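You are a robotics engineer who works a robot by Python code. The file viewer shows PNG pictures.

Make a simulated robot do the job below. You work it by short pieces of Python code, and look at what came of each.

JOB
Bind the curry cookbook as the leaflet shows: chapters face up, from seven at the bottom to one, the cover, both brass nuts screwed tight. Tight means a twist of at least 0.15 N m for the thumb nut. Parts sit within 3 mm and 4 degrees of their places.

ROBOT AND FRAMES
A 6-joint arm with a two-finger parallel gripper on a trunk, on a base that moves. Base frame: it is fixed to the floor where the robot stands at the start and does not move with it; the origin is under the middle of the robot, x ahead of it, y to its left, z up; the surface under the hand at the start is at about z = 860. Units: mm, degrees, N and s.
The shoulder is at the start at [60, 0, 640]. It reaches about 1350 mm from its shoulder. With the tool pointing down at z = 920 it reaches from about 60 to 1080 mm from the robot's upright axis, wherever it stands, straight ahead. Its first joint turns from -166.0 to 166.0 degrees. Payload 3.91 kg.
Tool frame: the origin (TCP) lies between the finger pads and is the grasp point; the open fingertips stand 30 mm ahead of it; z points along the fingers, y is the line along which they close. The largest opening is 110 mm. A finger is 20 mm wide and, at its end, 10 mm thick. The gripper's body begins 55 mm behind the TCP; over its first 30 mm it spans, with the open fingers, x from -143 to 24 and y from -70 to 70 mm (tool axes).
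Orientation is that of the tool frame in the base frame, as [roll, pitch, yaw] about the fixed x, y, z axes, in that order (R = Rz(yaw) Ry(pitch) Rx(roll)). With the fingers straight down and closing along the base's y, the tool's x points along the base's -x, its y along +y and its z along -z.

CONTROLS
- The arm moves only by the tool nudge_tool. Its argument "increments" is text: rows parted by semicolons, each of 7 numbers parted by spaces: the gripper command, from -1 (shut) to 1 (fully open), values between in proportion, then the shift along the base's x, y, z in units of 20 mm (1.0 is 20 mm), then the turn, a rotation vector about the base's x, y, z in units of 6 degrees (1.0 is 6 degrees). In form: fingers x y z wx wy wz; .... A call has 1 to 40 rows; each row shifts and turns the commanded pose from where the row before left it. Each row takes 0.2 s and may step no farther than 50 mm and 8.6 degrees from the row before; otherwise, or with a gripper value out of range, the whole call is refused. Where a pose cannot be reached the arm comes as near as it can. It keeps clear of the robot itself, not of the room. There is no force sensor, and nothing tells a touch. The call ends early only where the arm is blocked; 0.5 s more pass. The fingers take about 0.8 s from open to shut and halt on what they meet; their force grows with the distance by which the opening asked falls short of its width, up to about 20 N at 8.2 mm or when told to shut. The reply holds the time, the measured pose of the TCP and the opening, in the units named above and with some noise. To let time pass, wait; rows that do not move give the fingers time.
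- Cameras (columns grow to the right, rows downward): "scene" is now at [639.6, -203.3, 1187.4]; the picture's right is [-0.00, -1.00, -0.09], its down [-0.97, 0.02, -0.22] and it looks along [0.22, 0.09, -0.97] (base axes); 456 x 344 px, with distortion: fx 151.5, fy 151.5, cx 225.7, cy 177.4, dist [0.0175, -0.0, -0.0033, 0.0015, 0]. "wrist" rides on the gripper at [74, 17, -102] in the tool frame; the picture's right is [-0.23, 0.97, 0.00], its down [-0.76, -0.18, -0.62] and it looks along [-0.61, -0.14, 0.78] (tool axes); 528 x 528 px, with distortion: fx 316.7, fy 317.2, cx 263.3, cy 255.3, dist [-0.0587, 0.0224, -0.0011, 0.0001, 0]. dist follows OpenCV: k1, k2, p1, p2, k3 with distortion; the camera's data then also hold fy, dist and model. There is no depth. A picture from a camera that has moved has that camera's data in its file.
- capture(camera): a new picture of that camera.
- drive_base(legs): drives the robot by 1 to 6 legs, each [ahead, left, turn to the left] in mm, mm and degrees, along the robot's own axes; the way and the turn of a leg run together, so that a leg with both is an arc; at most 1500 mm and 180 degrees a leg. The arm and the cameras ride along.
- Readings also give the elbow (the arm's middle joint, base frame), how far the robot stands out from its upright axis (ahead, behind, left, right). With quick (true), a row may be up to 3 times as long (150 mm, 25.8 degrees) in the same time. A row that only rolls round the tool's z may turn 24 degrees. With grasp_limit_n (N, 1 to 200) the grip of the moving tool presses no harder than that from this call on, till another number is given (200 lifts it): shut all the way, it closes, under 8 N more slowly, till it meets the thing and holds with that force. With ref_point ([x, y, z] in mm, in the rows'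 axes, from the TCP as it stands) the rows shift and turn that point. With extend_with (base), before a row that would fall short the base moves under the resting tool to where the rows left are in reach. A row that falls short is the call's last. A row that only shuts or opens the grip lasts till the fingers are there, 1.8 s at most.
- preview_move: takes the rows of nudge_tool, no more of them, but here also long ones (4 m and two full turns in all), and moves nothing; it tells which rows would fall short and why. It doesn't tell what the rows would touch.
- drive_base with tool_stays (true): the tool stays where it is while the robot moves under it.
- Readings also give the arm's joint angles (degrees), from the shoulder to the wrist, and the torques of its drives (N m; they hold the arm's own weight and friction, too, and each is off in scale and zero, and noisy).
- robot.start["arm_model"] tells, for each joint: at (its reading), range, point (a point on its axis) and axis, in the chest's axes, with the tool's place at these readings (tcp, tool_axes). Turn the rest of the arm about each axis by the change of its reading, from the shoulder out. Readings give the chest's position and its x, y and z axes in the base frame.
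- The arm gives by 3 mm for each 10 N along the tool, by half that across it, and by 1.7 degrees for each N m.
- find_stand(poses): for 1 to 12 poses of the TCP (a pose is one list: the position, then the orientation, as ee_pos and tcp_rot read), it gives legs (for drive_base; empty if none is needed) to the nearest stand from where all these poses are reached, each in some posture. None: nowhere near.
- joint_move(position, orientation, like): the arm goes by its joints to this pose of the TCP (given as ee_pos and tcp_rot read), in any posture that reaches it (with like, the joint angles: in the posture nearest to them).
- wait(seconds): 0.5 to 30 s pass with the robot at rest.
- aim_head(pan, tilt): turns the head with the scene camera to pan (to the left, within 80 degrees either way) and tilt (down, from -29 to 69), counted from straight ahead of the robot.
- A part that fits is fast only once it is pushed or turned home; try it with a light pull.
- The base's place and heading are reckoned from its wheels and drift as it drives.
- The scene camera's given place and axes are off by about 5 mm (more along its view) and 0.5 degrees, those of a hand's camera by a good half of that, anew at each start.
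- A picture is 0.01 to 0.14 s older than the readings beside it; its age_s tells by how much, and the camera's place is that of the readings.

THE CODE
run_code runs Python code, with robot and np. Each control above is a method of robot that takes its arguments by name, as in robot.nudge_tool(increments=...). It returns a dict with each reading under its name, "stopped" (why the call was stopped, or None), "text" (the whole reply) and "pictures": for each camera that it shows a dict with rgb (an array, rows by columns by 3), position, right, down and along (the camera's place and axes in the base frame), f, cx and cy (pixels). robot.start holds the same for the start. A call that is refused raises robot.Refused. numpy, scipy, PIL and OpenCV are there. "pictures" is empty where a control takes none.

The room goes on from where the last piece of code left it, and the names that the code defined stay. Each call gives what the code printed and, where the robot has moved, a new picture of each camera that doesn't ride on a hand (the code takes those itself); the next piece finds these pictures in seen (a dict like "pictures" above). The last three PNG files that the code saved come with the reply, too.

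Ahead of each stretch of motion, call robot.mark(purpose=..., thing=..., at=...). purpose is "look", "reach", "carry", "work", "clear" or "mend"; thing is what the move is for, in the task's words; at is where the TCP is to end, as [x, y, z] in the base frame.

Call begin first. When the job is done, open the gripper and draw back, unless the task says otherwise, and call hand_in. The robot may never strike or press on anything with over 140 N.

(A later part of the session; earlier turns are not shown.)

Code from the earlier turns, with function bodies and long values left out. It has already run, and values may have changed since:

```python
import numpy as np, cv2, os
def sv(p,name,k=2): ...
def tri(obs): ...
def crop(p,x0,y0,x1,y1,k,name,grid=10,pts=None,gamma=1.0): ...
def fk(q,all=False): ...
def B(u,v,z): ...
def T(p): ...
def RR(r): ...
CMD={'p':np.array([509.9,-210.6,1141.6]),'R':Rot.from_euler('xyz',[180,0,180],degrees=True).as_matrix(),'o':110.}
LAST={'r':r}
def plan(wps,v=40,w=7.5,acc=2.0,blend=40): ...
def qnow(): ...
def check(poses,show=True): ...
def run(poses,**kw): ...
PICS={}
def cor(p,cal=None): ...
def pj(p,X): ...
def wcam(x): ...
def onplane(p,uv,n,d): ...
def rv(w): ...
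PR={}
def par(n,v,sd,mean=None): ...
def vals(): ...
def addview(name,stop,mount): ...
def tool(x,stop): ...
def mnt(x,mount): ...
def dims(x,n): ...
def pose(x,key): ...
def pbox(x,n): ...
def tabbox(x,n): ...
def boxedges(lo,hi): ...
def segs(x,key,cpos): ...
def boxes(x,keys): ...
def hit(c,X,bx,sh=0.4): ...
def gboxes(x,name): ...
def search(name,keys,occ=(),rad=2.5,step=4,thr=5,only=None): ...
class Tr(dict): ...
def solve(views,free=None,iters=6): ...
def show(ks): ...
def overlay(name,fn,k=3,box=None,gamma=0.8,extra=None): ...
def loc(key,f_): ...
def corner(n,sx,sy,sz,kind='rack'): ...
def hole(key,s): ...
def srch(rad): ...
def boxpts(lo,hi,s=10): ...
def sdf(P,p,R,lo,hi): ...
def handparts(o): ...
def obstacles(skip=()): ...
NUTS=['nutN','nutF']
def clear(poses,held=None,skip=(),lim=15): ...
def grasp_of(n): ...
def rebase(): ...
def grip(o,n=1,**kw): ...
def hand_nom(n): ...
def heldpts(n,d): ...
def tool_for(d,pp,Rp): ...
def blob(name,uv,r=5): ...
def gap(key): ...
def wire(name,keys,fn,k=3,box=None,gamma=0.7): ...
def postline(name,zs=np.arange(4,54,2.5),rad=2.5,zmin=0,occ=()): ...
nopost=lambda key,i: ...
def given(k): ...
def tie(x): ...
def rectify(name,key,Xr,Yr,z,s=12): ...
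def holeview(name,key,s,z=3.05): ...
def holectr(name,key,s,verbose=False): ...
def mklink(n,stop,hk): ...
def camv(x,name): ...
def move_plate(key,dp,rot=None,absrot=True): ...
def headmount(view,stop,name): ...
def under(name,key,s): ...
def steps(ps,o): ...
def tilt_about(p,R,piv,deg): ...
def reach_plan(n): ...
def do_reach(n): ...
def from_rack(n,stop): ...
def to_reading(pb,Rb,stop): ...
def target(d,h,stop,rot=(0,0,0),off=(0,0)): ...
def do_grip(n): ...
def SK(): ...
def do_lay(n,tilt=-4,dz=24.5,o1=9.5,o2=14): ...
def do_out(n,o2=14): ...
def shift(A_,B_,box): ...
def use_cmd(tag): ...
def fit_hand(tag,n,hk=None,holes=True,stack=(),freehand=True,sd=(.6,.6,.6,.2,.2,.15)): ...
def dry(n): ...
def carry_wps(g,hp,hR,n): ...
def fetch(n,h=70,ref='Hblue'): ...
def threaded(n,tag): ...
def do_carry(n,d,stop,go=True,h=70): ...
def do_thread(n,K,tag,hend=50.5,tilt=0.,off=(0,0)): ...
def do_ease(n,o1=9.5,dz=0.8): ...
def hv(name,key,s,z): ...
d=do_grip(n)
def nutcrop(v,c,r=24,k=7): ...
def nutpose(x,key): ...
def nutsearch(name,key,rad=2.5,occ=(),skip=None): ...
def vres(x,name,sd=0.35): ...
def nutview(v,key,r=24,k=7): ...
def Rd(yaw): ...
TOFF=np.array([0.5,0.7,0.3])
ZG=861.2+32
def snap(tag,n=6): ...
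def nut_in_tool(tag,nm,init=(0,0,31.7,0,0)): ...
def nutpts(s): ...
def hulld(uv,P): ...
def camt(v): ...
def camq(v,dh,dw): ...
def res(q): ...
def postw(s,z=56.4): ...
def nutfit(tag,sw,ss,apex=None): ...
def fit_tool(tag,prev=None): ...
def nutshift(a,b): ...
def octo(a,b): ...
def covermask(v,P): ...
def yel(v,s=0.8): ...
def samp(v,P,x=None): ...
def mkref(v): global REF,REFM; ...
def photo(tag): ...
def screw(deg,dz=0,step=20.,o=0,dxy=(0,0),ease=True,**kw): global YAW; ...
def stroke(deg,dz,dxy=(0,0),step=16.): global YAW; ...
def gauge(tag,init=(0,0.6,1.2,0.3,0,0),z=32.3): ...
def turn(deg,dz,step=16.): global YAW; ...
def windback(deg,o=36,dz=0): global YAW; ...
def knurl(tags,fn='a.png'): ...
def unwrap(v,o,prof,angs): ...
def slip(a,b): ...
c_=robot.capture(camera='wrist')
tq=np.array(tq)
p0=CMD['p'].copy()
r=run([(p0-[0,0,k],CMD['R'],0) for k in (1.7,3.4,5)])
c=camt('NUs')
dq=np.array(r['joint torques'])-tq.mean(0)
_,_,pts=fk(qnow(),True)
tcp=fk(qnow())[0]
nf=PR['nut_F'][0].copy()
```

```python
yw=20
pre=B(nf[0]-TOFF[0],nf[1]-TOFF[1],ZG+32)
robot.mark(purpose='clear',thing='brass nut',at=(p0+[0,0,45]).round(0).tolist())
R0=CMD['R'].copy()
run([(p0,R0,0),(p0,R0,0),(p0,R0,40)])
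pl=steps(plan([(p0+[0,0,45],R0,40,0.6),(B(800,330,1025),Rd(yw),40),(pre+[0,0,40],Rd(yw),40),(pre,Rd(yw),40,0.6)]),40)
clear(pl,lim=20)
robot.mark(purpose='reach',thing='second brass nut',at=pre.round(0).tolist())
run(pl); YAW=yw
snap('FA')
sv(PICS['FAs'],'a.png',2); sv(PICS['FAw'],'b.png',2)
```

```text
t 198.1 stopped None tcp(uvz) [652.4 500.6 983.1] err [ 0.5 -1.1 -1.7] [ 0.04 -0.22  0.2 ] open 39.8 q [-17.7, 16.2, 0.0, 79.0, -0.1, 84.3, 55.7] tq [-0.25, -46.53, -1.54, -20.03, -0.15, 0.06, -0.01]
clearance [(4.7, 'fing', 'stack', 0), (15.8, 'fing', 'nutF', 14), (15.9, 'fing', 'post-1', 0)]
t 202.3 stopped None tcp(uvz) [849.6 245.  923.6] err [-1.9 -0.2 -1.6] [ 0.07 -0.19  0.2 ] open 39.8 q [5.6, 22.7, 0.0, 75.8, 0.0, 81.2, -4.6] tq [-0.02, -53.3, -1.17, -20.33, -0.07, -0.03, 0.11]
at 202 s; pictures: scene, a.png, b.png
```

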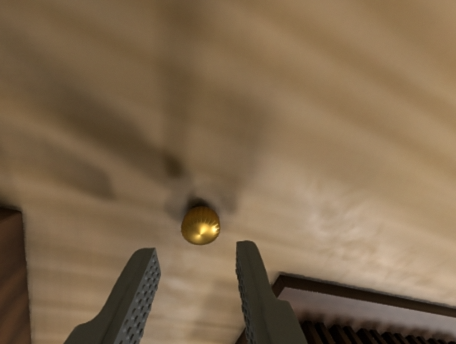

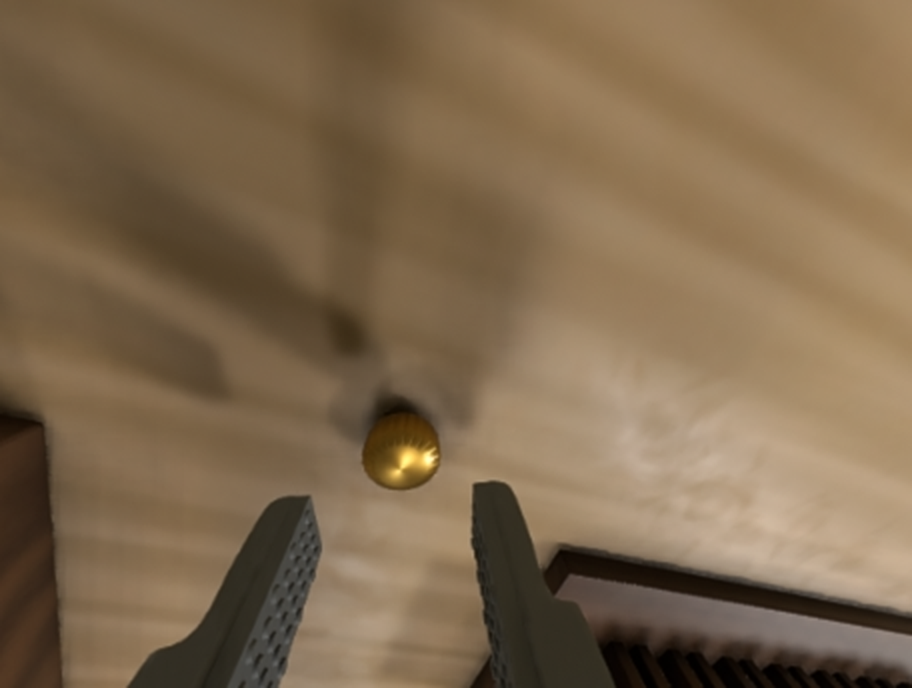

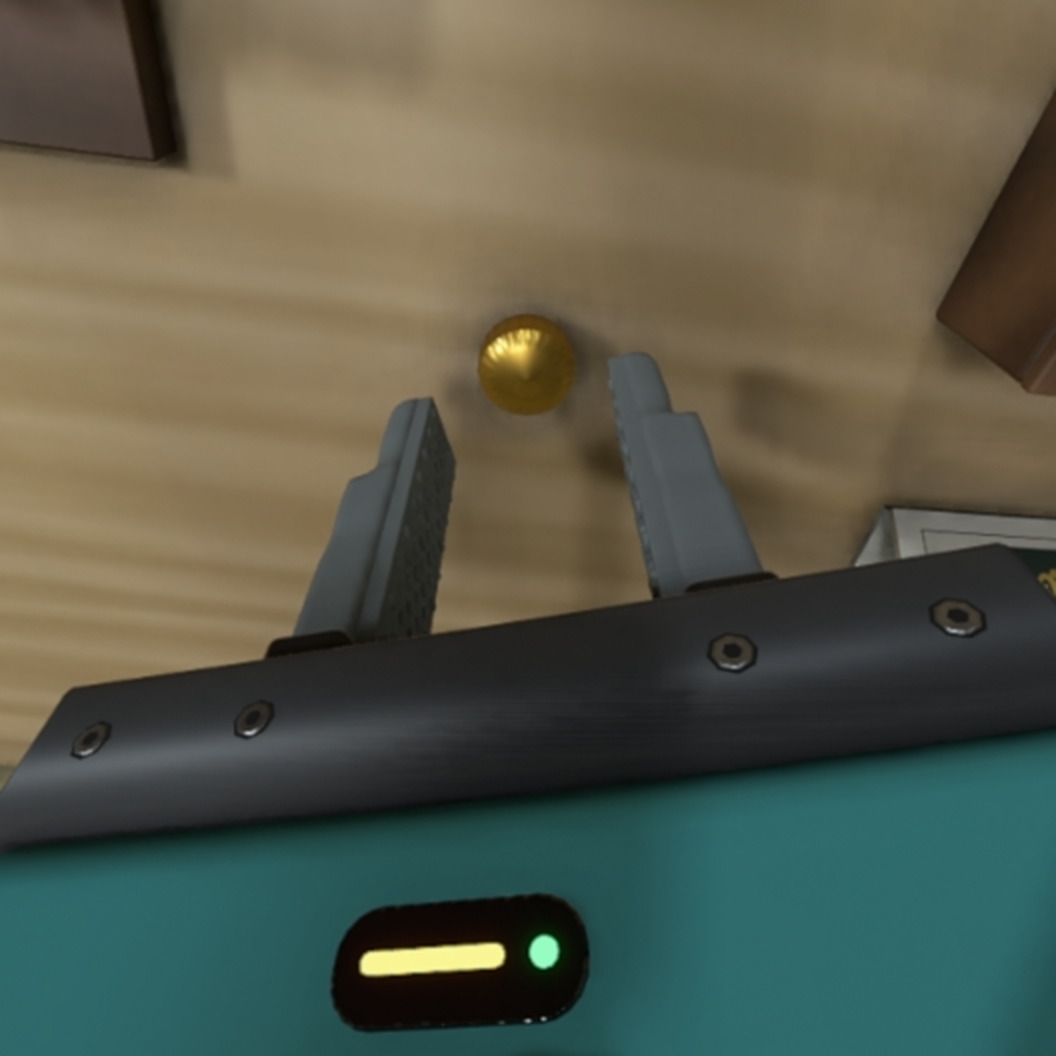

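```python
photo('FA')
key=nut_in_tool('FA','FA',(0,0,64.3,0,0))
print([ (k,PR[k][0].round(2)) for k in PR if k.startswith('nuth_')])
```

```text
Traceback (most recent call last):
  File "code101", line 2, in <module>
    photo('FA')
    ~~~~~^^^^^^
ValueError: need at least one array to concatenate
at 202 s; pictures: none, as the robot has not moved
```

```python
import dis
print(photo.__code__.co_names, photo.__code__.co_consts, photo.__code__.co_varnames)
print([k for k in PR if 'FA' in k])
print([ (k,PR[k][0].round(2)) for k in PR if k.startswith('nuth_')])
key=nut_in_tool('FA','FA',(0,0,64.3,0,0))
```

```text
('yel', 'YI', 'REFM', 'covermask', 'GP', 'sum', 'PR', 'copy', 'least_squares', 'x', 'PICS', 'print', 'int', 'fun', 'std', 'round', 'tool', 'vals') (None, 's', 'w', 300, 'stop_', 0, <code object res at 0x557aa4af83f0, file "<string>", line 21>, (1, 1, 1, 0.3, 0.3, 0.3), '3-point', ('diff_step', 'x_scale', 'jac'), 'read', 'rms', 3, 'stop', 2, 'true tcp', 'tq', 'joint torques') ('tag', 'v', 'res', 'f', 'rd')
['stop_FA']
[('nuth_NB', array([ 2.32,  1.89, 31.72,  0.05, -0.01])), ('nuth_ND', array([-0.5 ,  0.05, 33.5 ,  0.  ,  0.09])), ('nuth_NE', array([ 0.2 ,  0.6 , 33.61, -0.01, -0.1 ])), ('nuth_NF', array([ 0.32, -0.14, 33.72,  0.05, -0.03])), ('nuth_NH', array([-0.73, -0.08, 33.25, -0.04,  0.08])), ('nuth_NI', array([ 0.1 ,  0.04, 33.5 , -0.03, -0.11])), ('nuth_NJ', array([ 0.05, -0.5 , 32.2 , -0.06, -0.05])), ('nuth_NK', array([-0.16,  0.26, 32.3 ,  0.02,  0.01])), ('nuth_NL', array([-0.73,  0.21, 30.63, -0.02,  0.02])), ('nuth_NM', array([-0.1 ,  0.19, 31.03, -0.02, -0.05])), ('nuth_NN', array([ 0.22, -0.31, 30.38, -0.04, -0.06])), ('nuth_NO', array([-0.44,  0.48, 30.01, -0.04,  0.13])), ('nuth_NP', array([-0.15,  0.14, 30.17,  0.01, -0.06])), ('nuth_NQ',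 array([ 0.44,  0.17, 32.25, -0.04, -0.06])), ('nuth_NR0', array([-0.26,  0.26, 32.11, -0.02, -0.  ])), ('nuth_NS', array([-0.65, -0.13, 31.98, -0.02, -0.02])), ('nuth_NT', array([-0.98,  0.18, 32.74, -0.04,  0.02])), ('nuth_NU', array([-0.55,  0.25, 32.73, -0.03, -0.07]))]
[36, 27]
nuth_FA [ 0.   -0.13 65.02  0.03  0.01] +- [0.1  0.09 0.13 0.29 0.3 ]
at 202 s; pictures: b.png
```

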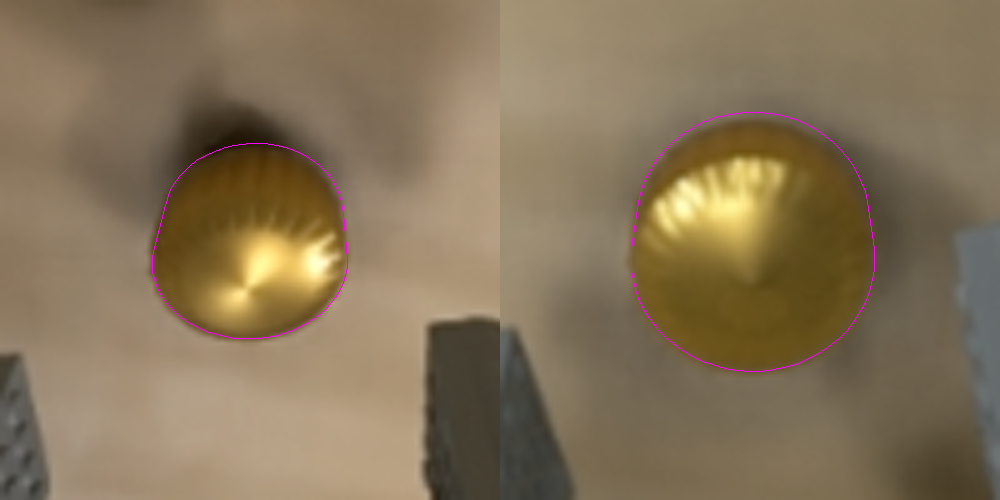

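```python
g=CMD['p']-[0,0,32]; R0=CMD['R'].copy()
robot.mark(purpose='reach',thing='second brass nut',at=g.round(0).tolist())
pl=steps(plan([(g,R0,40)],v=14),40)
run(pl+[(g,R0,40),(g,R0,0)])
snap('FB'); key=nut_in_tool('FB','FB',(0,0,33,0,0))
```

```text
t 204.0 stopped None tcp(uvz) [850.8 244.1 892.1] err [-0.7 -1.1 -1.1] [ 0.13 -0.06  0.2 ] open 25.4 q [5.6, 23.1, 0.0, 78.5, 0.1, 78.2, -4.6] tq [0.59, -51.72, -1.32, -19.73, -0.1, 0.02, 0.01]
[35, 28]
nuth_FB [-0.37  0.04 32.49  0.01  0.04] +- [0.08 0.08 0.08 0.29 0.28]
at 204 s; pictures: scene, b.png
```

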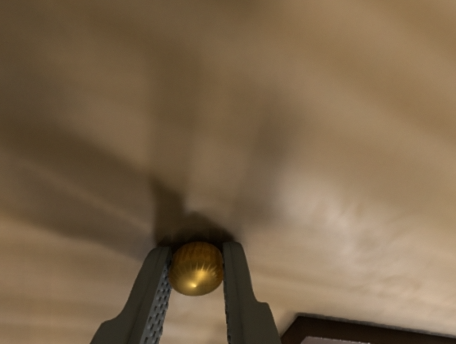

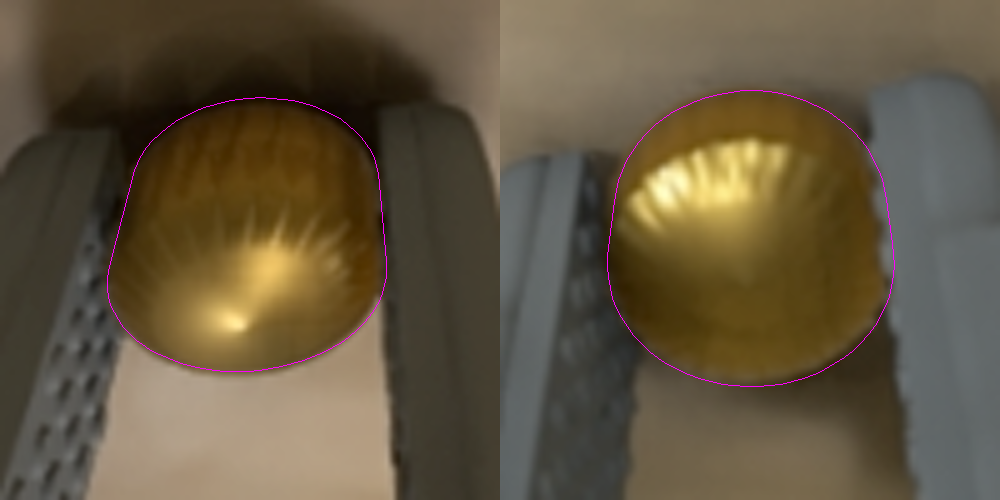

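```python
NUTS.remove('nutF')
pf=postw(+1); print(pf)
hov=B(pf[0]+0.8,pf[1]-0.65,1021.5)
an=np.radians(np.arange(0,360,30)); held=np.r_[np.c_[13*np.cos(an),13*np.sin(an),np.full(12,33.)],[[0,0,33.]]]
pl=steps(plan([(CMD['p']+[0,0,40],Rd(20),0,0.6),(B(820,270,1020),Rd(60),0),(B(780,390,1040),Rd(130),0),(hov+[0,0,12],Rd(190),0),(hov,Rd(198),0,0.6)],w=8),0)
Q=check(pl); clear(pl,held=held,lim=60); print(Q[-1])
```

```text
[761.18 502.27 961.22]
rows 27 qmin [ -13.   21.   58.   -0.   78. -164.] qmax [ 6. 27. 78.  0. 95. -4.] max step [1. 1. 2. 0. 2. 8.]
clearance [(3.6, 'held', 'table', 0), (6.6, 'fing', 'table', 0), (27.2, 'held', 'post1', 26), (30.2, 'fing', 'post1', 26), (35.7, 'held', 'stack', 26), (38.7, 'fing', 'stack', 26), (45.6, 'head', 'leaflet', 0), (54.3, 'body', 'stack', 0)]
[ -13.07   26.98   59.5    -0.01   93.53 -163.74]
at 204 s; pictures: none, as the robot has not moved
```

```python
robot.mark(purpose='carry',thing='second brass nut',at=hov.round(0).tolist())
run(pl); YAW=198
snap('FC'); key=nut_in_tool('FC','FC',(0,0,32.5,0,0))
cs,cw=camt('FCs'),camt('FCw')
print(pj(cs,[0,0,60.5]),pj(cw,[0,0,60.5]))
crop(PICS['FCs'],170,195,230,255,14,'a.png',grid=5,gamma=0.6); crop(PICS['FCw'],235,145,295,205,14,'c.png',grid=5,gamma=0.6)
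```

```text
t 210.5 stopped None tcp(uvz) [ 761.5  500.1 1020.9] err [-0.5 -1.5 -0.6] [-0.06  0.19  0.1 ] open 25.4 q [-13.0, 26.3, 0.0, 60.0, 0.1, 93.6, -163.8] tq [0.71, -56.47, -1.49, -19.7, 0.12, 0.24, -0.02]
[20, 23]
nuth_FC [ 0.11  0.36 33.04  0.03  0.06] +- [0.12 0.08 0.12 0.29 0.3 ]
[[201.23 221.44]] [[263.33 178.49]]
at 210 s; pictures: scene, b.png, a.png, c.png
```

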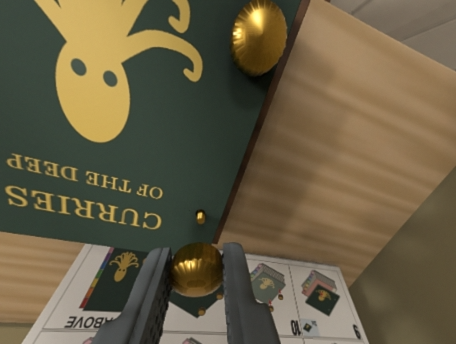

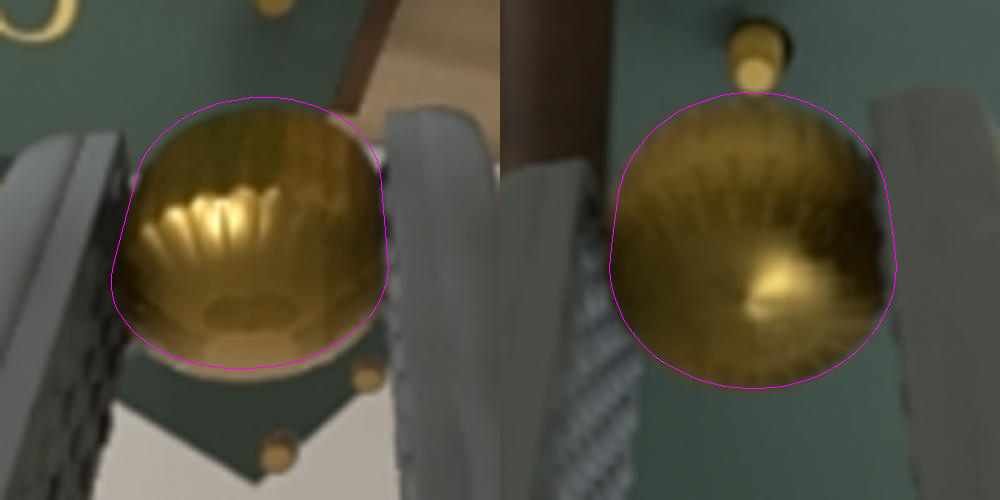

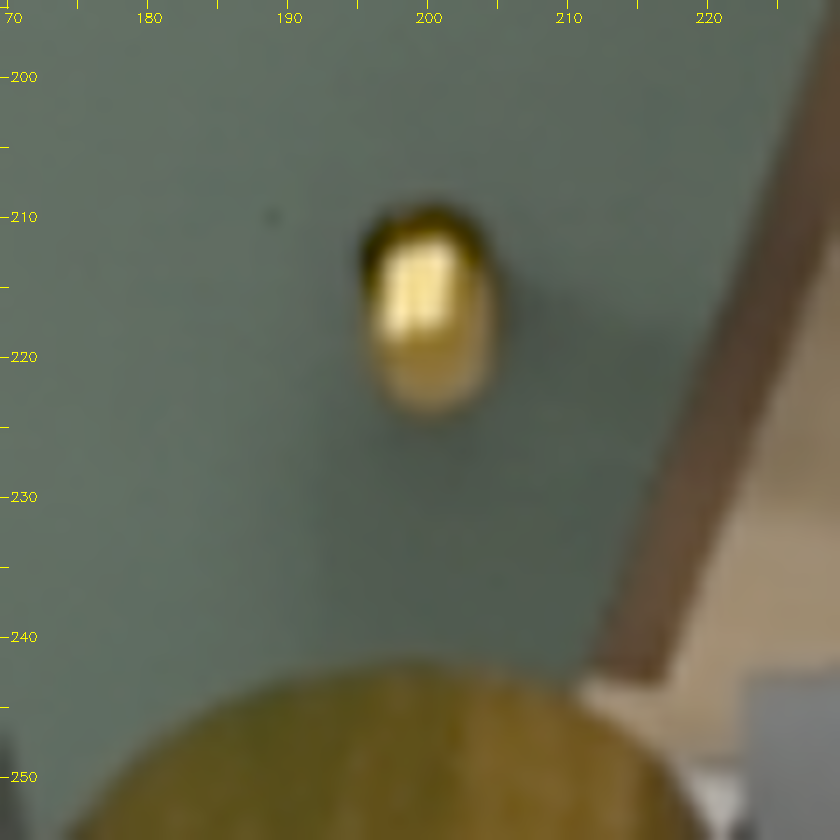

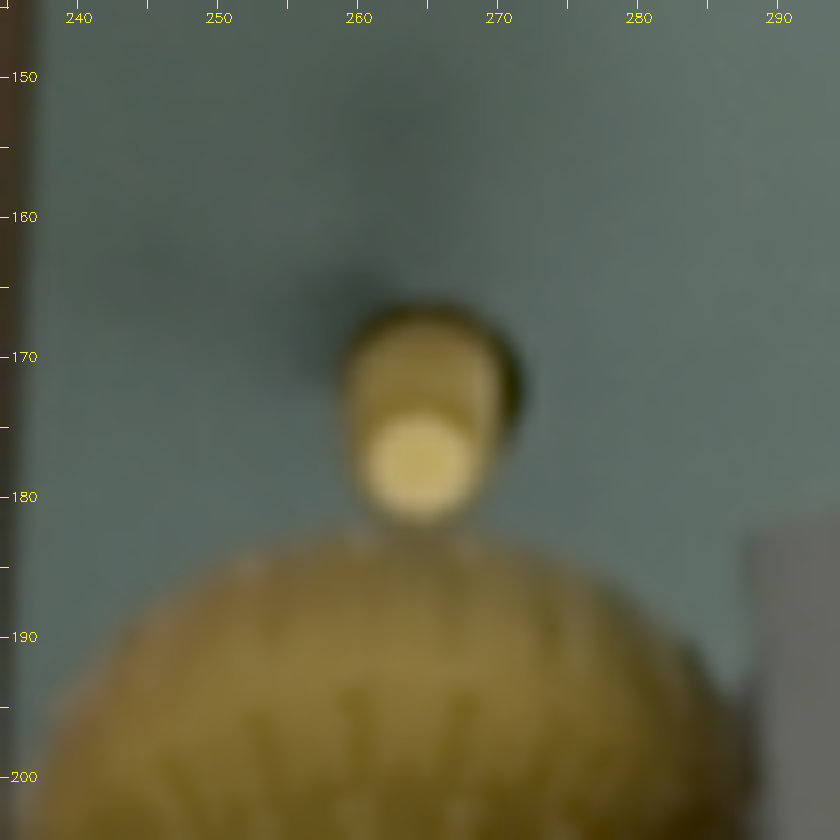

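```python
X,e=tri([(cw,(264.4,177.9)),(cs,(200.2,221.6))]); print(X,e)
nutshift('FB','FC')
print(CMD['R'].round(3), T(CMD['p']))
d=CMD['R']@np.r_[X[:2]-np.array([-0.2,0.15]),0]; print('corr table',T(d))
```

```text
[ 0.16  0.7  60.58] [array([ 0.1, -0. ]), array([0.1, 0. ])]
Traceback (most recent call last):
  File "code106", line 3, in <module>
    nutshift('FB','FC')
    ~~~~~~~~^^^^^^^^^^^
  File "code81", line 4, in nutshift
    print('nut px shift head',shift(PICS[a+'s']['img'].mean(2),PICS[b+'s']['img'].mean(2),(176,250,216,290)),'wrist',shift(PICS[a+'w']['img'].mean(2),PICS[b+'w']['img'].mean(2),(244,190,284,232)))
                              ~~~~~^^^^^^^^^^^^^^^^^^^^^^^^^^^^^^^^^^^^^^^^^^^^^^^^^^^^^^^^^^^^^^^^^^^^^^^^^
  File "code44", line 8, in shift
    cc_,M=cv2.findTransformECC(A_[y0:y1,x0:x1].astype(np.float32),B_.astype(np.float32),M,cv2.MOTION_TRANSLATION,(3,100,1e-6),None,3); return np.array([M[0,2]-x0,M[1,2]-y0]).round(2),round(cc_,3)
          ~~~~~~~~~~~~~~~~~~~~^^^^^^^^^^^^^^^^^^^^^^^^^^^^^^^^^^^^^^^^^^^^^^^^^^^^^^^^^^^^^^^^^^^^^^^^^^^^^^^^^^^^^^^^^^^^^^^^^^^^^^^
cv2.error: OpenCV(4.12.0) /io/opencv/modules/video/src/ecc.cpp:589: error: (-7:Iterations do not converge) The algorithm stopped before its convergence. The correlation is going to be minimized. Images may be uncorrelated or non-overlapped in function 'findTransformECC'
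at 210 s; pictures: none, as the robot has not moved
```

```python
d=CMD['R']@np.r_[X[:2]-np.array([-0.2,0.15]),0]; print('corr table',T(d))
R0=CMD['R'].copy(); a=CMD['p']+d
g=a-[0,0,33.3]
robot.mark(purpose='carry',thing='second brass nut',at=g.round(0).tolist())
ps=[(a-[0,0,z],R0,0) for z in (3,10,17,22,25.5,28,30,31.5,32.6,33.3)]
run(ps)
gauge('FD',z=32.7); print(T(CMD['p']))
sv(PICS['FDw'],'a.png',2)
```

```text
corr table [ 0.51 -0.41 -0.  ]
t 212.5 stopped None tcp(uvz) [762.3 500.4 989. ] err [-0.2 -0.8  0.8] [0.03 0.22 0.1 ] open 25.4 q [-12.9, 25.9, 0.0, 64.2, 0.2, 89.9, -163.9] tq [2.25, -54.11, -0.84, -19.12, -0.25, 0.22, 0.04]
FD [2661, 3939] rms 0.225 stop [-0.68 -0.8   1.8   0.89  0.36  0.03] true tcp [761.81 500.41 990.  ] tq [2.25, -54.11, -0.84, -19.12, -0.25, 0.22, 0.04]
[28, 30]
nuth_FD [ 0.37  0.06 32.9  -0.   -0.06] +- [0.08 0.09 0.09 0.29 0.29]
nut base above cover 5.31
[762.49 501.21 988.2 ]
at 213 s; pictures: scene, b.png, a.png
```

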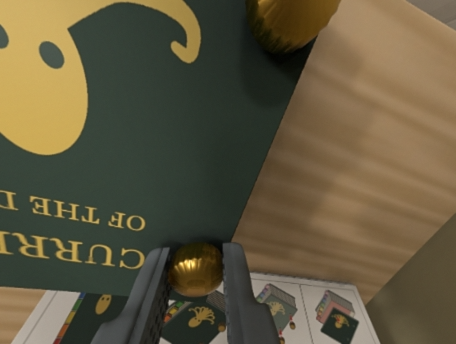

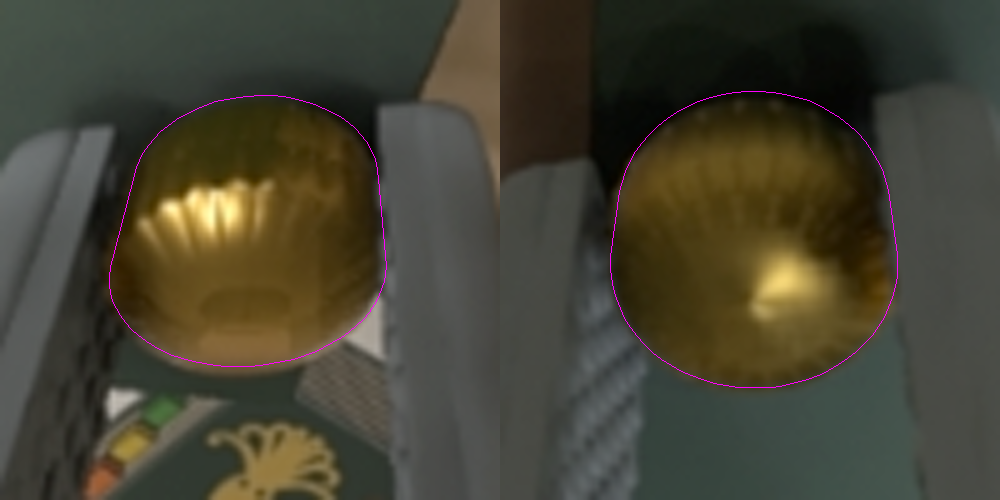

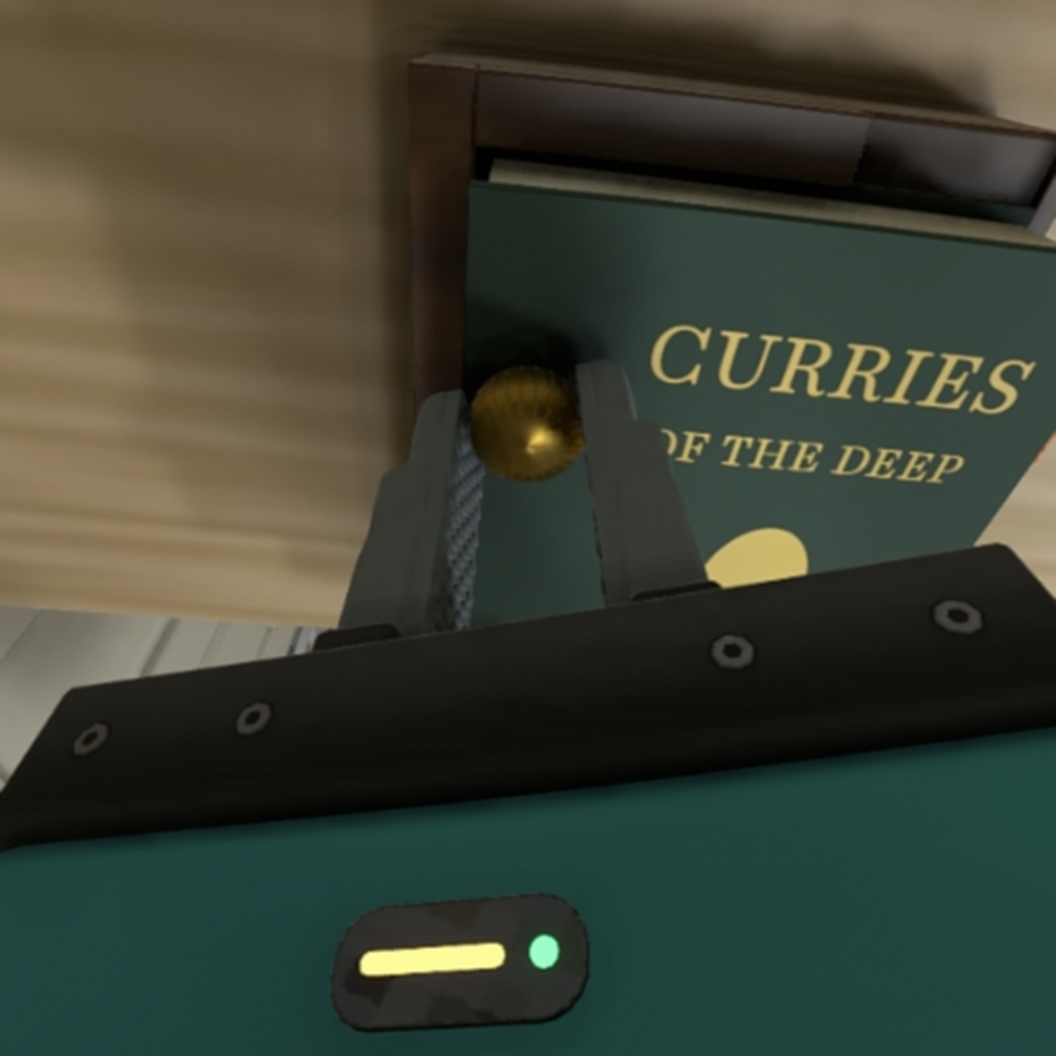

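```python
stroke(328,1.3)
gauge('FE',z=32.7); print(T(CMD['p']),YAW)
```

```text
t 217.8 stopped None tcp(uvz) [762.  501.  987.4] err [-0.5 -0.2  0.5] [-0.36  0.04 -0.2 ] open 25.4 q [-13.0, 25.9, 0.0, 64.3, -0.2, 89.7, 164.4] tq [2.35, -50.14, -1.17, -18.64, -0.48, -0.41, 0.03]
FE [3888, 862] rms 0.232 stop [-0.36 -0.61  2.05  0.36  0.62 -0.17] true tcp [762.13 500.6  988.95] tq [2.35, -50.14, -1.17, -18.64, -0.48, -0.41, 0.03]
[34, 28]
nuth_FE [ 0.1   0.35 32.61 -0.01 -0.07] +- [0.09 0.08 0.1  0.29 0.29]
nut base above cover 4.54
[762.49 501.21 986.9 ] -130
at 218 s; pictures: scene, b.png
```

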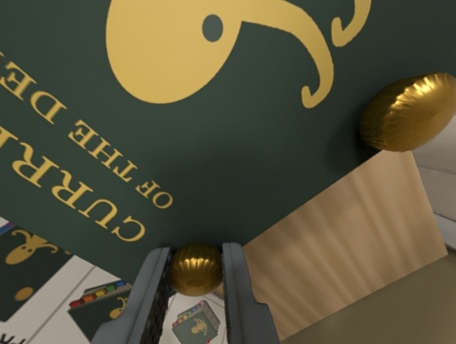

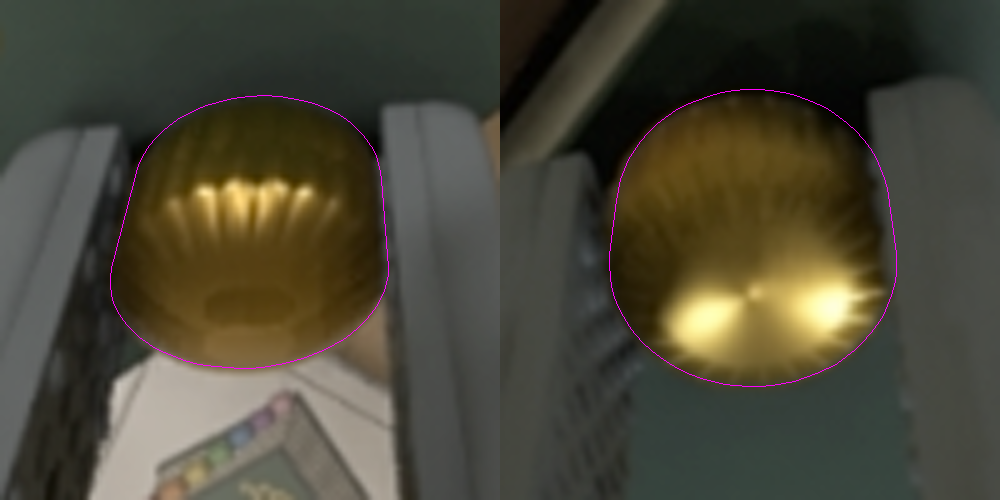

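```python
windback(328,dz=0.8)
snap('FF'); nut_in_tool('FF','FF',(0,0,31.7,0,0))
o=PR['nuth_FF'][0]; print('offset table',T(CMD['R']@np.r_[o[:2],0]))
assert np.hypot(*o[:2])<1.5 and 30<o[2]<33.5
stroke(328,0.9); gauge('FG',z=31.7); print(T(CMD['p']),YAW)
windback(328)
stroke(328,0.9); gauge('FH',z=31.7); print(T(CMD['p']),YAW)
```

```text
t 221.9 stopped None tcp(uvz) [763.1 501.8 985.9] err [ 0.6  0.6 -1.8] [-0.22  0.03  0.5 ] open 36.2 q [-13.0, 25.9, 0.0, 64.4, -0.2, 89.6, -164.2] tq [0.33, -55.61, -1.11, -20.08, 0.02, 0.24, 0.07]
[34, 32]
nuth_FF [-0.25  0.4  31.27 -0.03 -0.02] +- [0.09 0.08 0.09 0.29 0.29]
offset table [-0.12 -0.46  0.  ]
t 227.4 stopped None tcp(uvz) [761.7 500.7 984.8] err [-0.8 -0.5 -2. ] [-0.22  0.05 -0.3 ] open 25.4 q [-13.0, 25.8, 0.0, 64.6, -0.2, 89.4, 164.5] tq [2.76, -59.39, -1.56, -22.13, -0.72, 0.39, 0.03]
FG [3877, 857] rms 0.233 stop [-0.09 -0.19  0.04  0.37  0.59 -0.32] true tcp [762.4  501.02 986.84] tq [2.76, -59.39, -1.56, -22.13, -0.72, 0.39, 0.03]
[30, 30]
nuth_FG [-0.28  0.3  31.25 -0.04 -0.1 ] +- [0.1  0.1  0.1  0.3  0.29]
nut base above cover 3.79
[762.49 501.21 986.8 ] -130
t 231.7 stopped None tcp(uvz) [761.8 499.7 986.7] err [-0.7 -1.5 -0.1] [0.06 0.13 0.1 ] open 36.3 q [-12.9, 25.8, 0.0, 64.5, 0.1, 89.5, -164.1] tq [0.27, -55.39, -0.85, -20.01, 0.09, 0.23, 0.06]
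t 237.2 stopped None tcp(uvz) [762.9 499.9 985.8] err [ 0.5 -1.3 -0.1] [-0.31  0.26 -0.1 ] open 25.1 q [-13.0, 25.9, 0.0, 64.5, -0.1, 89.7, 164.2] tq [0.23, -57.84, -1.41, -22.76, -0.02, -0.31, 0.01]
FH [3759, 807] rms 0.234 stop [-0.43 -0.58  1.25  0.39  0.73  0.  ] true tcp [762.06 500.63 987.15] tq [0.23, -57.84, -1.41, -22.76, -0.02, -0.31, 0.01]
[28, 28]
nuth_FH [ 0.23  0.27 32.36 -0.04 -0.11] +- [0.09 0.09 0.09 0.29 0.29]
nut base above cover 2.99
[762.49 501.21 985.9 ] -130
at 237 s; pictures: scene, b.png
```

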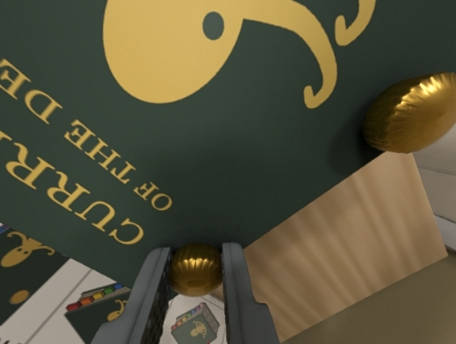

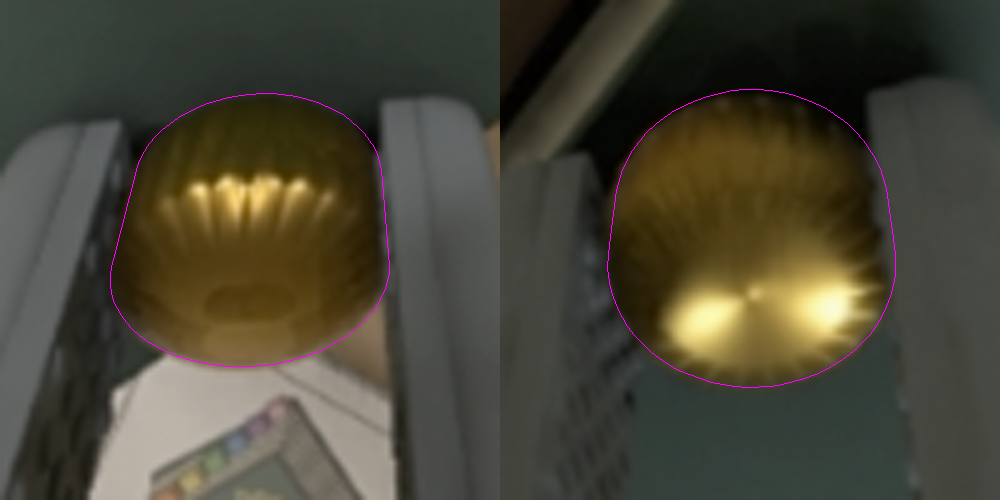

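```python
windback(328)
stroke(328,0.8,dxy=(-0.1,-0.2)); gauge('FI',z=32.2); print(T(CMD['p']),YAW)
x=vals()
for t in ['ND','NE','NF','NH','NI','NJ','NK','NL','NM','NN','NO','NP','NQ','NS','NT','NU','FD','FE','FG','FH','FI']:
    if 'stop_'+t in PR and 'nuth_'+t in PR:
        rd=PICS[t+'w']['read']
        print(t,round(tool(x,t)[0][2]-x['nuth_'+t][2]-951.8,2),'q6',rd['joint angles'][-1],'open',rd['opening'],'t',rd['clock'],'tq6',rd['joint torques'][-1])
```

```text
t 241.3 stopped None tcp(uvz) [762.2 500.6 985.8] err [-0.2 -0.6 -0.1] [-0.16  0.16  0.2 ] open 35.9 q [-13.0, 25.9, 0.0, 64.5, -0.1, 89.7, -164.0] tq [0.28, -54.59, -1.14, -20.37, -0.07, 0.18, 0.07]
t 246.8 stopped None tcp(uvz) [761.7 500.3 984.4] err [-0.7 -0.7 -0.7] [-0.14 -0.01  0.  ] open 25.2 q [-13.0, 25.8, 0.0, 64.7, -0.1, 89.4, 164.2] tq [2.1, -58.26, -1.3, -23.31, -0.48, -0.31, -0.01]
FI [3693, 778] rms 0.229 stop [-0.46 -0.34  1.71  0.35  0.53  0.08] true tcp [761.94 500.66 986.81] tq [2.1, -58.26, -1.3, -23.31, -0.48, -0.31, -0.01]
[26, 29]
nuth_FI [ 0.31  0.09 33.06 -0.04 -0.16] +- [0.09 0.1  0.1  0.3  0.29]
nut base above cover 1.95
[762.39 501.01 985.1 ] -130
ND -92.6 q6 -94.2 open 25.1 t 137.8 tq6 0.01
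NE 37.15 q6 -161.0 open 25.1 t 141.6 tq6 0.06
NF 5.47 q6 -161.1 open 25.1 t 143.4 tq6 -0.03
NH 4.36 q6 -1.7 open 25.1 t 148.5 tq6 0.0
NI 3.23 q6 163.5 open 25.1 t 151.5 tq6 0.02
NJ 3.74 q6 -164.6 open 36.3 t 155.6 tq6 0.03
NK 2.06 q6 164.2 open 25.2 t 161.3 tq6 -0.06
NL 2.68 q6 25.3 open 24.9 t 169.0 tq6 -0.07
NM 1.2 q6 163.8 open 24.9 t 171.9 tq6 -0.13
NN 2.21 q6 -164.5 open 35.9 t 176.0 tq6 0.01
NO 1.38 q6 0.5 open 24.9 t 179.6 tq6 -0.02
NP 0.44 q6 163.9 open 24.9 t 182.6 tq6 0.04
NQ 1.4 q6 -164.6 open 35.9 t 186.9 tq6 0.05
NS 1.43 q6 -7.3 open 25.0 t 191.3 tq6 0.12
NT 0.57 q6 45.5 open 25.4 t 193.3 tq6 0.06
NU 0.57 q6 55.4 open 25.0 t 194.5 tq6 0.13
FD 5.31 q6 -163.9 open 25.4 t 212.5 tq6 0.04
FE 4.54 q6 164.4 open 25.4 t 217.8 tq6 0.03
FG 3.79 q6 164.5 open 25.4 t 227.4 tq6 0.03
FH 2.99 q6 164.2 open 25.1 t 237.2 tq6 0.01
FI 1.95 q6 164.2 open 25.2 t 246.8 tq6 -0.01
at 247 s; pictures: scene, b.png
```

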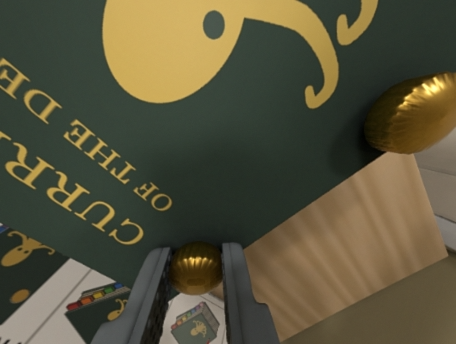

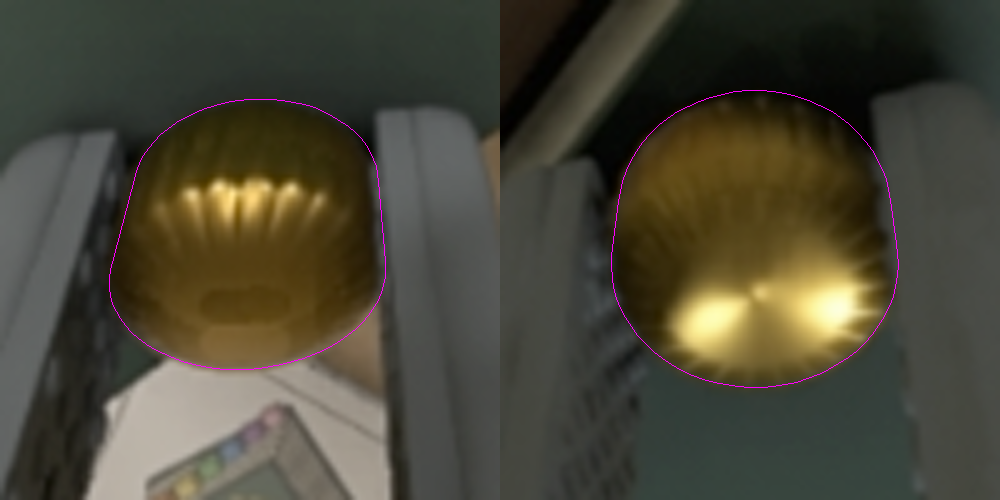

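```python
windback(328)
gauge('FJ',z=32.2); print(T(CMD['p']),YAW)
x=vals()
for t in ['NJ','NN','NQ','FF','FJ']:
    print(t,'cmd z',round(PICS[t+'w']['cmd']['p'][2],2),'base by cmd',round(PICS[t+'w']['cmd']['p'][2]-x['nuth_'+t][2]-951.8,2), x['stop_'+t].round(2))
o=PR['nuth_FJ'][0]; print('offset table',T(CMD['R']@np.r_[o[:2],0]))
```

```text
t 251.1 stopped None tcp(uvz) [761.4 499.  987.6] err [-1.  -2.   2.5] [ 0.  -0.   0.2] open 35.8 q [-13.0, 25.7, 0.0, 64.6, 0.0, 89.4, -164.1] tq [0.79, -54.65, -1.16, -19.66, 0.03, 0.22, 0.1]
FJ [2308, 3721] rms 0.236 stop [-0.27 -1.01  3.31  0.84  0.28 -0.03] true tcp [762.12 499.99 988.41] tq [0.79, -54.65, -1.16, -19.66, 0.03, 0.22, 0.1]
[25, 14]
nuth_FJ [-0.07 -0.71 33.41  0.05  0.02] +- [0.16 0.08 0.13 0.29 0.28]
nut base above cover 3.2
[762.39 501.01 985.1 ] 198
NJ cmd z 986.81 base by cmd 2.8 [ 0.14  0.04  0.93  0.74  0.17 -0.21]
NN cmd z 983.96 base by cmd 1.77 [-0.04 -0.21  0.44  0.68  0.21 -0.26]
NQ cmd z 985.16 base by cmd 1.1 [0.5 0.7 0.3 0.  0.  0. ]
FF cmd z 987.7 base by cmd 4.63 [0.5 0.7 0.3 0.  0.  0. ]
FJ cmd z 985.1 base by cmd -0.11 [-0.27 -1.01  3.31  0.84  0.28 -0.03]
offset table [-0.28  0.66  0.  ]
at 251 s; pictures: scene, b.png
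```

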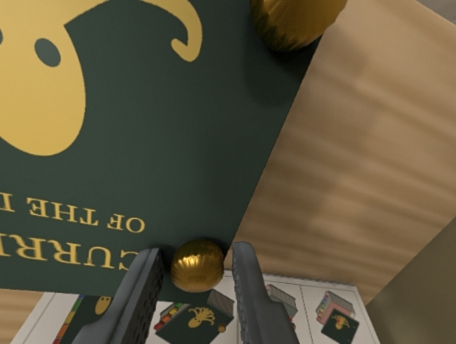

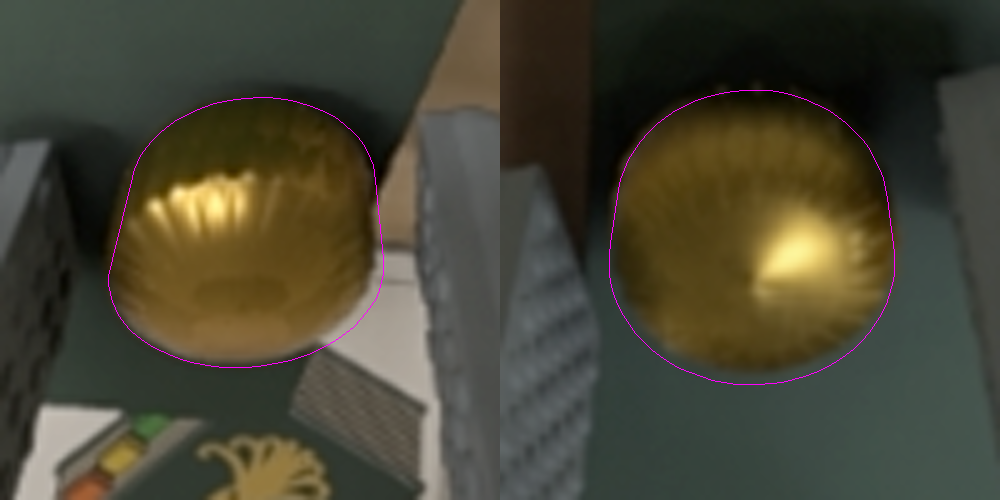

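```python
nut_in_tool('FJ','FJ',(0,-0.7,35.0,0,0))
x=vals(); print(round(tool(x,'FJ')[0][2]-x['nuth_FJ'][2]-951.8,2))
for t in ['FC','FD','FE','FF','FG','FH','FI','FJ']:
    rd=PICS[t+'w']['read']; P=np.array([PICS[t+c]['position'] for c in 'sw'])
    print(t,'cmd',T(PICS[t+'w']['cmd']['p']).round(1),'cam mean z',(P[:,2]-PICS[t+'w']['cmd']['p'][2]).round(2),rd['joint torques'])
```

```text
[32, 32]
nuth_FJ [ 0.56 -0.46 34.86 -0.07 -0.1 ] +- [0.08 0.09 0.09 0.29 0.29]
1.76
FC cmd [ 762.   501.6 1021.5] cam mean z [ 34.9 104. ] [0.71, -56.47, -1.49, -19.7, 0.12, 0.24, -0.02]
FD cmd [762.5 501.2 988.2] cam mean z [ 34.8 102.9] [2.25, -54.11, -0.84, -19.12, -0.25, 0.22, 0.04]
FE cmd [762.5 501.2 986.9] cam mean z [ 34.9 103.2] [2.35, -50.14, -1.17, -18.64, -0.48, -0.41, 0.03]
FF cmd [762.5 501.2 987.7] cam mean z [ 32.5 100.9] [0.33, -55.61, -1.11, -20.08, 0.02, 0.24, 0.07]
FG cmd [762.5 501.2 986.8] cam mean z [ 32.9 100.7] [2.76, -59.39, -1.56, -22.13, -0.72, 0.39, 0.03]
FH cmd [762.5 501.2 985.9] cam mean z [ 34.3 101.3] [0.23, -57.84, -1.41, -22.76, -0.02, -0.31, 0.01]
FI cmd [762.4 501.  985.1] cam mean z [ 34.6 104. ] [2.1, -58.26, -1.3, -23.31, -0.48, -0.31, -0.01]
FJ cmd [762.4 501.  985.1] cam mean z [ 36.  105.1] [0.79, -54.65, -1.16, -19.66, 0.03, 0.22, 0.1]
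at 251 s; pictures: b.png
```

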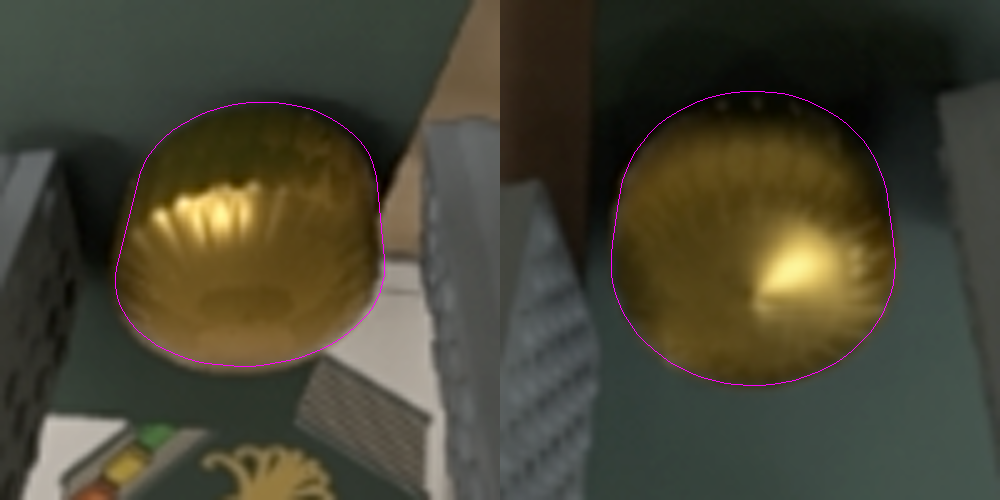

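```python
o=PR['nuth_FJ'][0]; R0=CMD['R'].copy(); a=CMD['p']+R0@np.r_[o[:2]*0.7,0]-[0,0,2.2]
robot.mark(purpose='work',thing='brass nut',at=a.round(0).tolist())
run([(a,R0,36),(a,R0,0)])
gauge('FK',init=(0,-0.5,2.5,0.6,0.2,0),z=32.7)
turn(200,0.3)
gauge('FL',init=(0,-0.5,2.5,0.3,0.2,0),z=32.7)
slip('FK','FL'); knurl(['FK','FL'])
```

```text
t 251.8 stopped None tcp(uvz) [762.4 499.5 984.3] err [-0.3 -1.9  1.4] [-0.03  0.1   0.2 ] open 25.4 q [-12.9, 25.8, 0.0, 64.6, 0.0, 89.3, -164.1] tq [2.25, -52.18, -1.56, -19.46, -0.3, -0.25, 0.0]
FK [2219, 3850] rms 0.232 stop [-0.4  -1.05  4.1   0.9   0.25 -0.02] true tcp [762.27 500.39 987.  ] tq [2.25, -52.18, -1.56, -19.46, -0.3, -0.25, 0.0]
[19, 30]
nuth_FK [ 0.49 -0.08 33.05 -0.02 -0.03] +- [0.09 0.1  0.11 0.3  0.3 ]
nut base above cover 2.15
t 255.4 stopped None tcp(uvz) [762.7 500.7 983.7] err [-0.  -0.8  1.1] [-0.11 -0.2   0.3 ] open 25.3 q [-13.0, 25.7, 0.0, 64.9, -0.2, 88.9, 36.1] tq [0.0, -55.24, -1.14, -20.63, 0.11, -0.05, 0.17]
FL [6814, 5551] rms 0.17 stop [-0.28 -0.8   2.8   0.58 -0.76 -0.36] true tcp [762.38 500.63 985.4 ] tq [0.0, -55.24, -1.14, -20.63, 0.11, -0.05, 0.17]
[36, 30]
nuth_FL [-0.21  0.17 32.32 -0.08  0.  ] +- [0.08 0.09 0.09 0.29 0.28]
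nut base above cover 1.27
knurl shift in the hand (deg) [('s', np.float64(-3.75), 0.27), ('w', np.float64(-14.0), 0.05)]
at 255 s; pictures: scene, b.png, c.png, a.png
```

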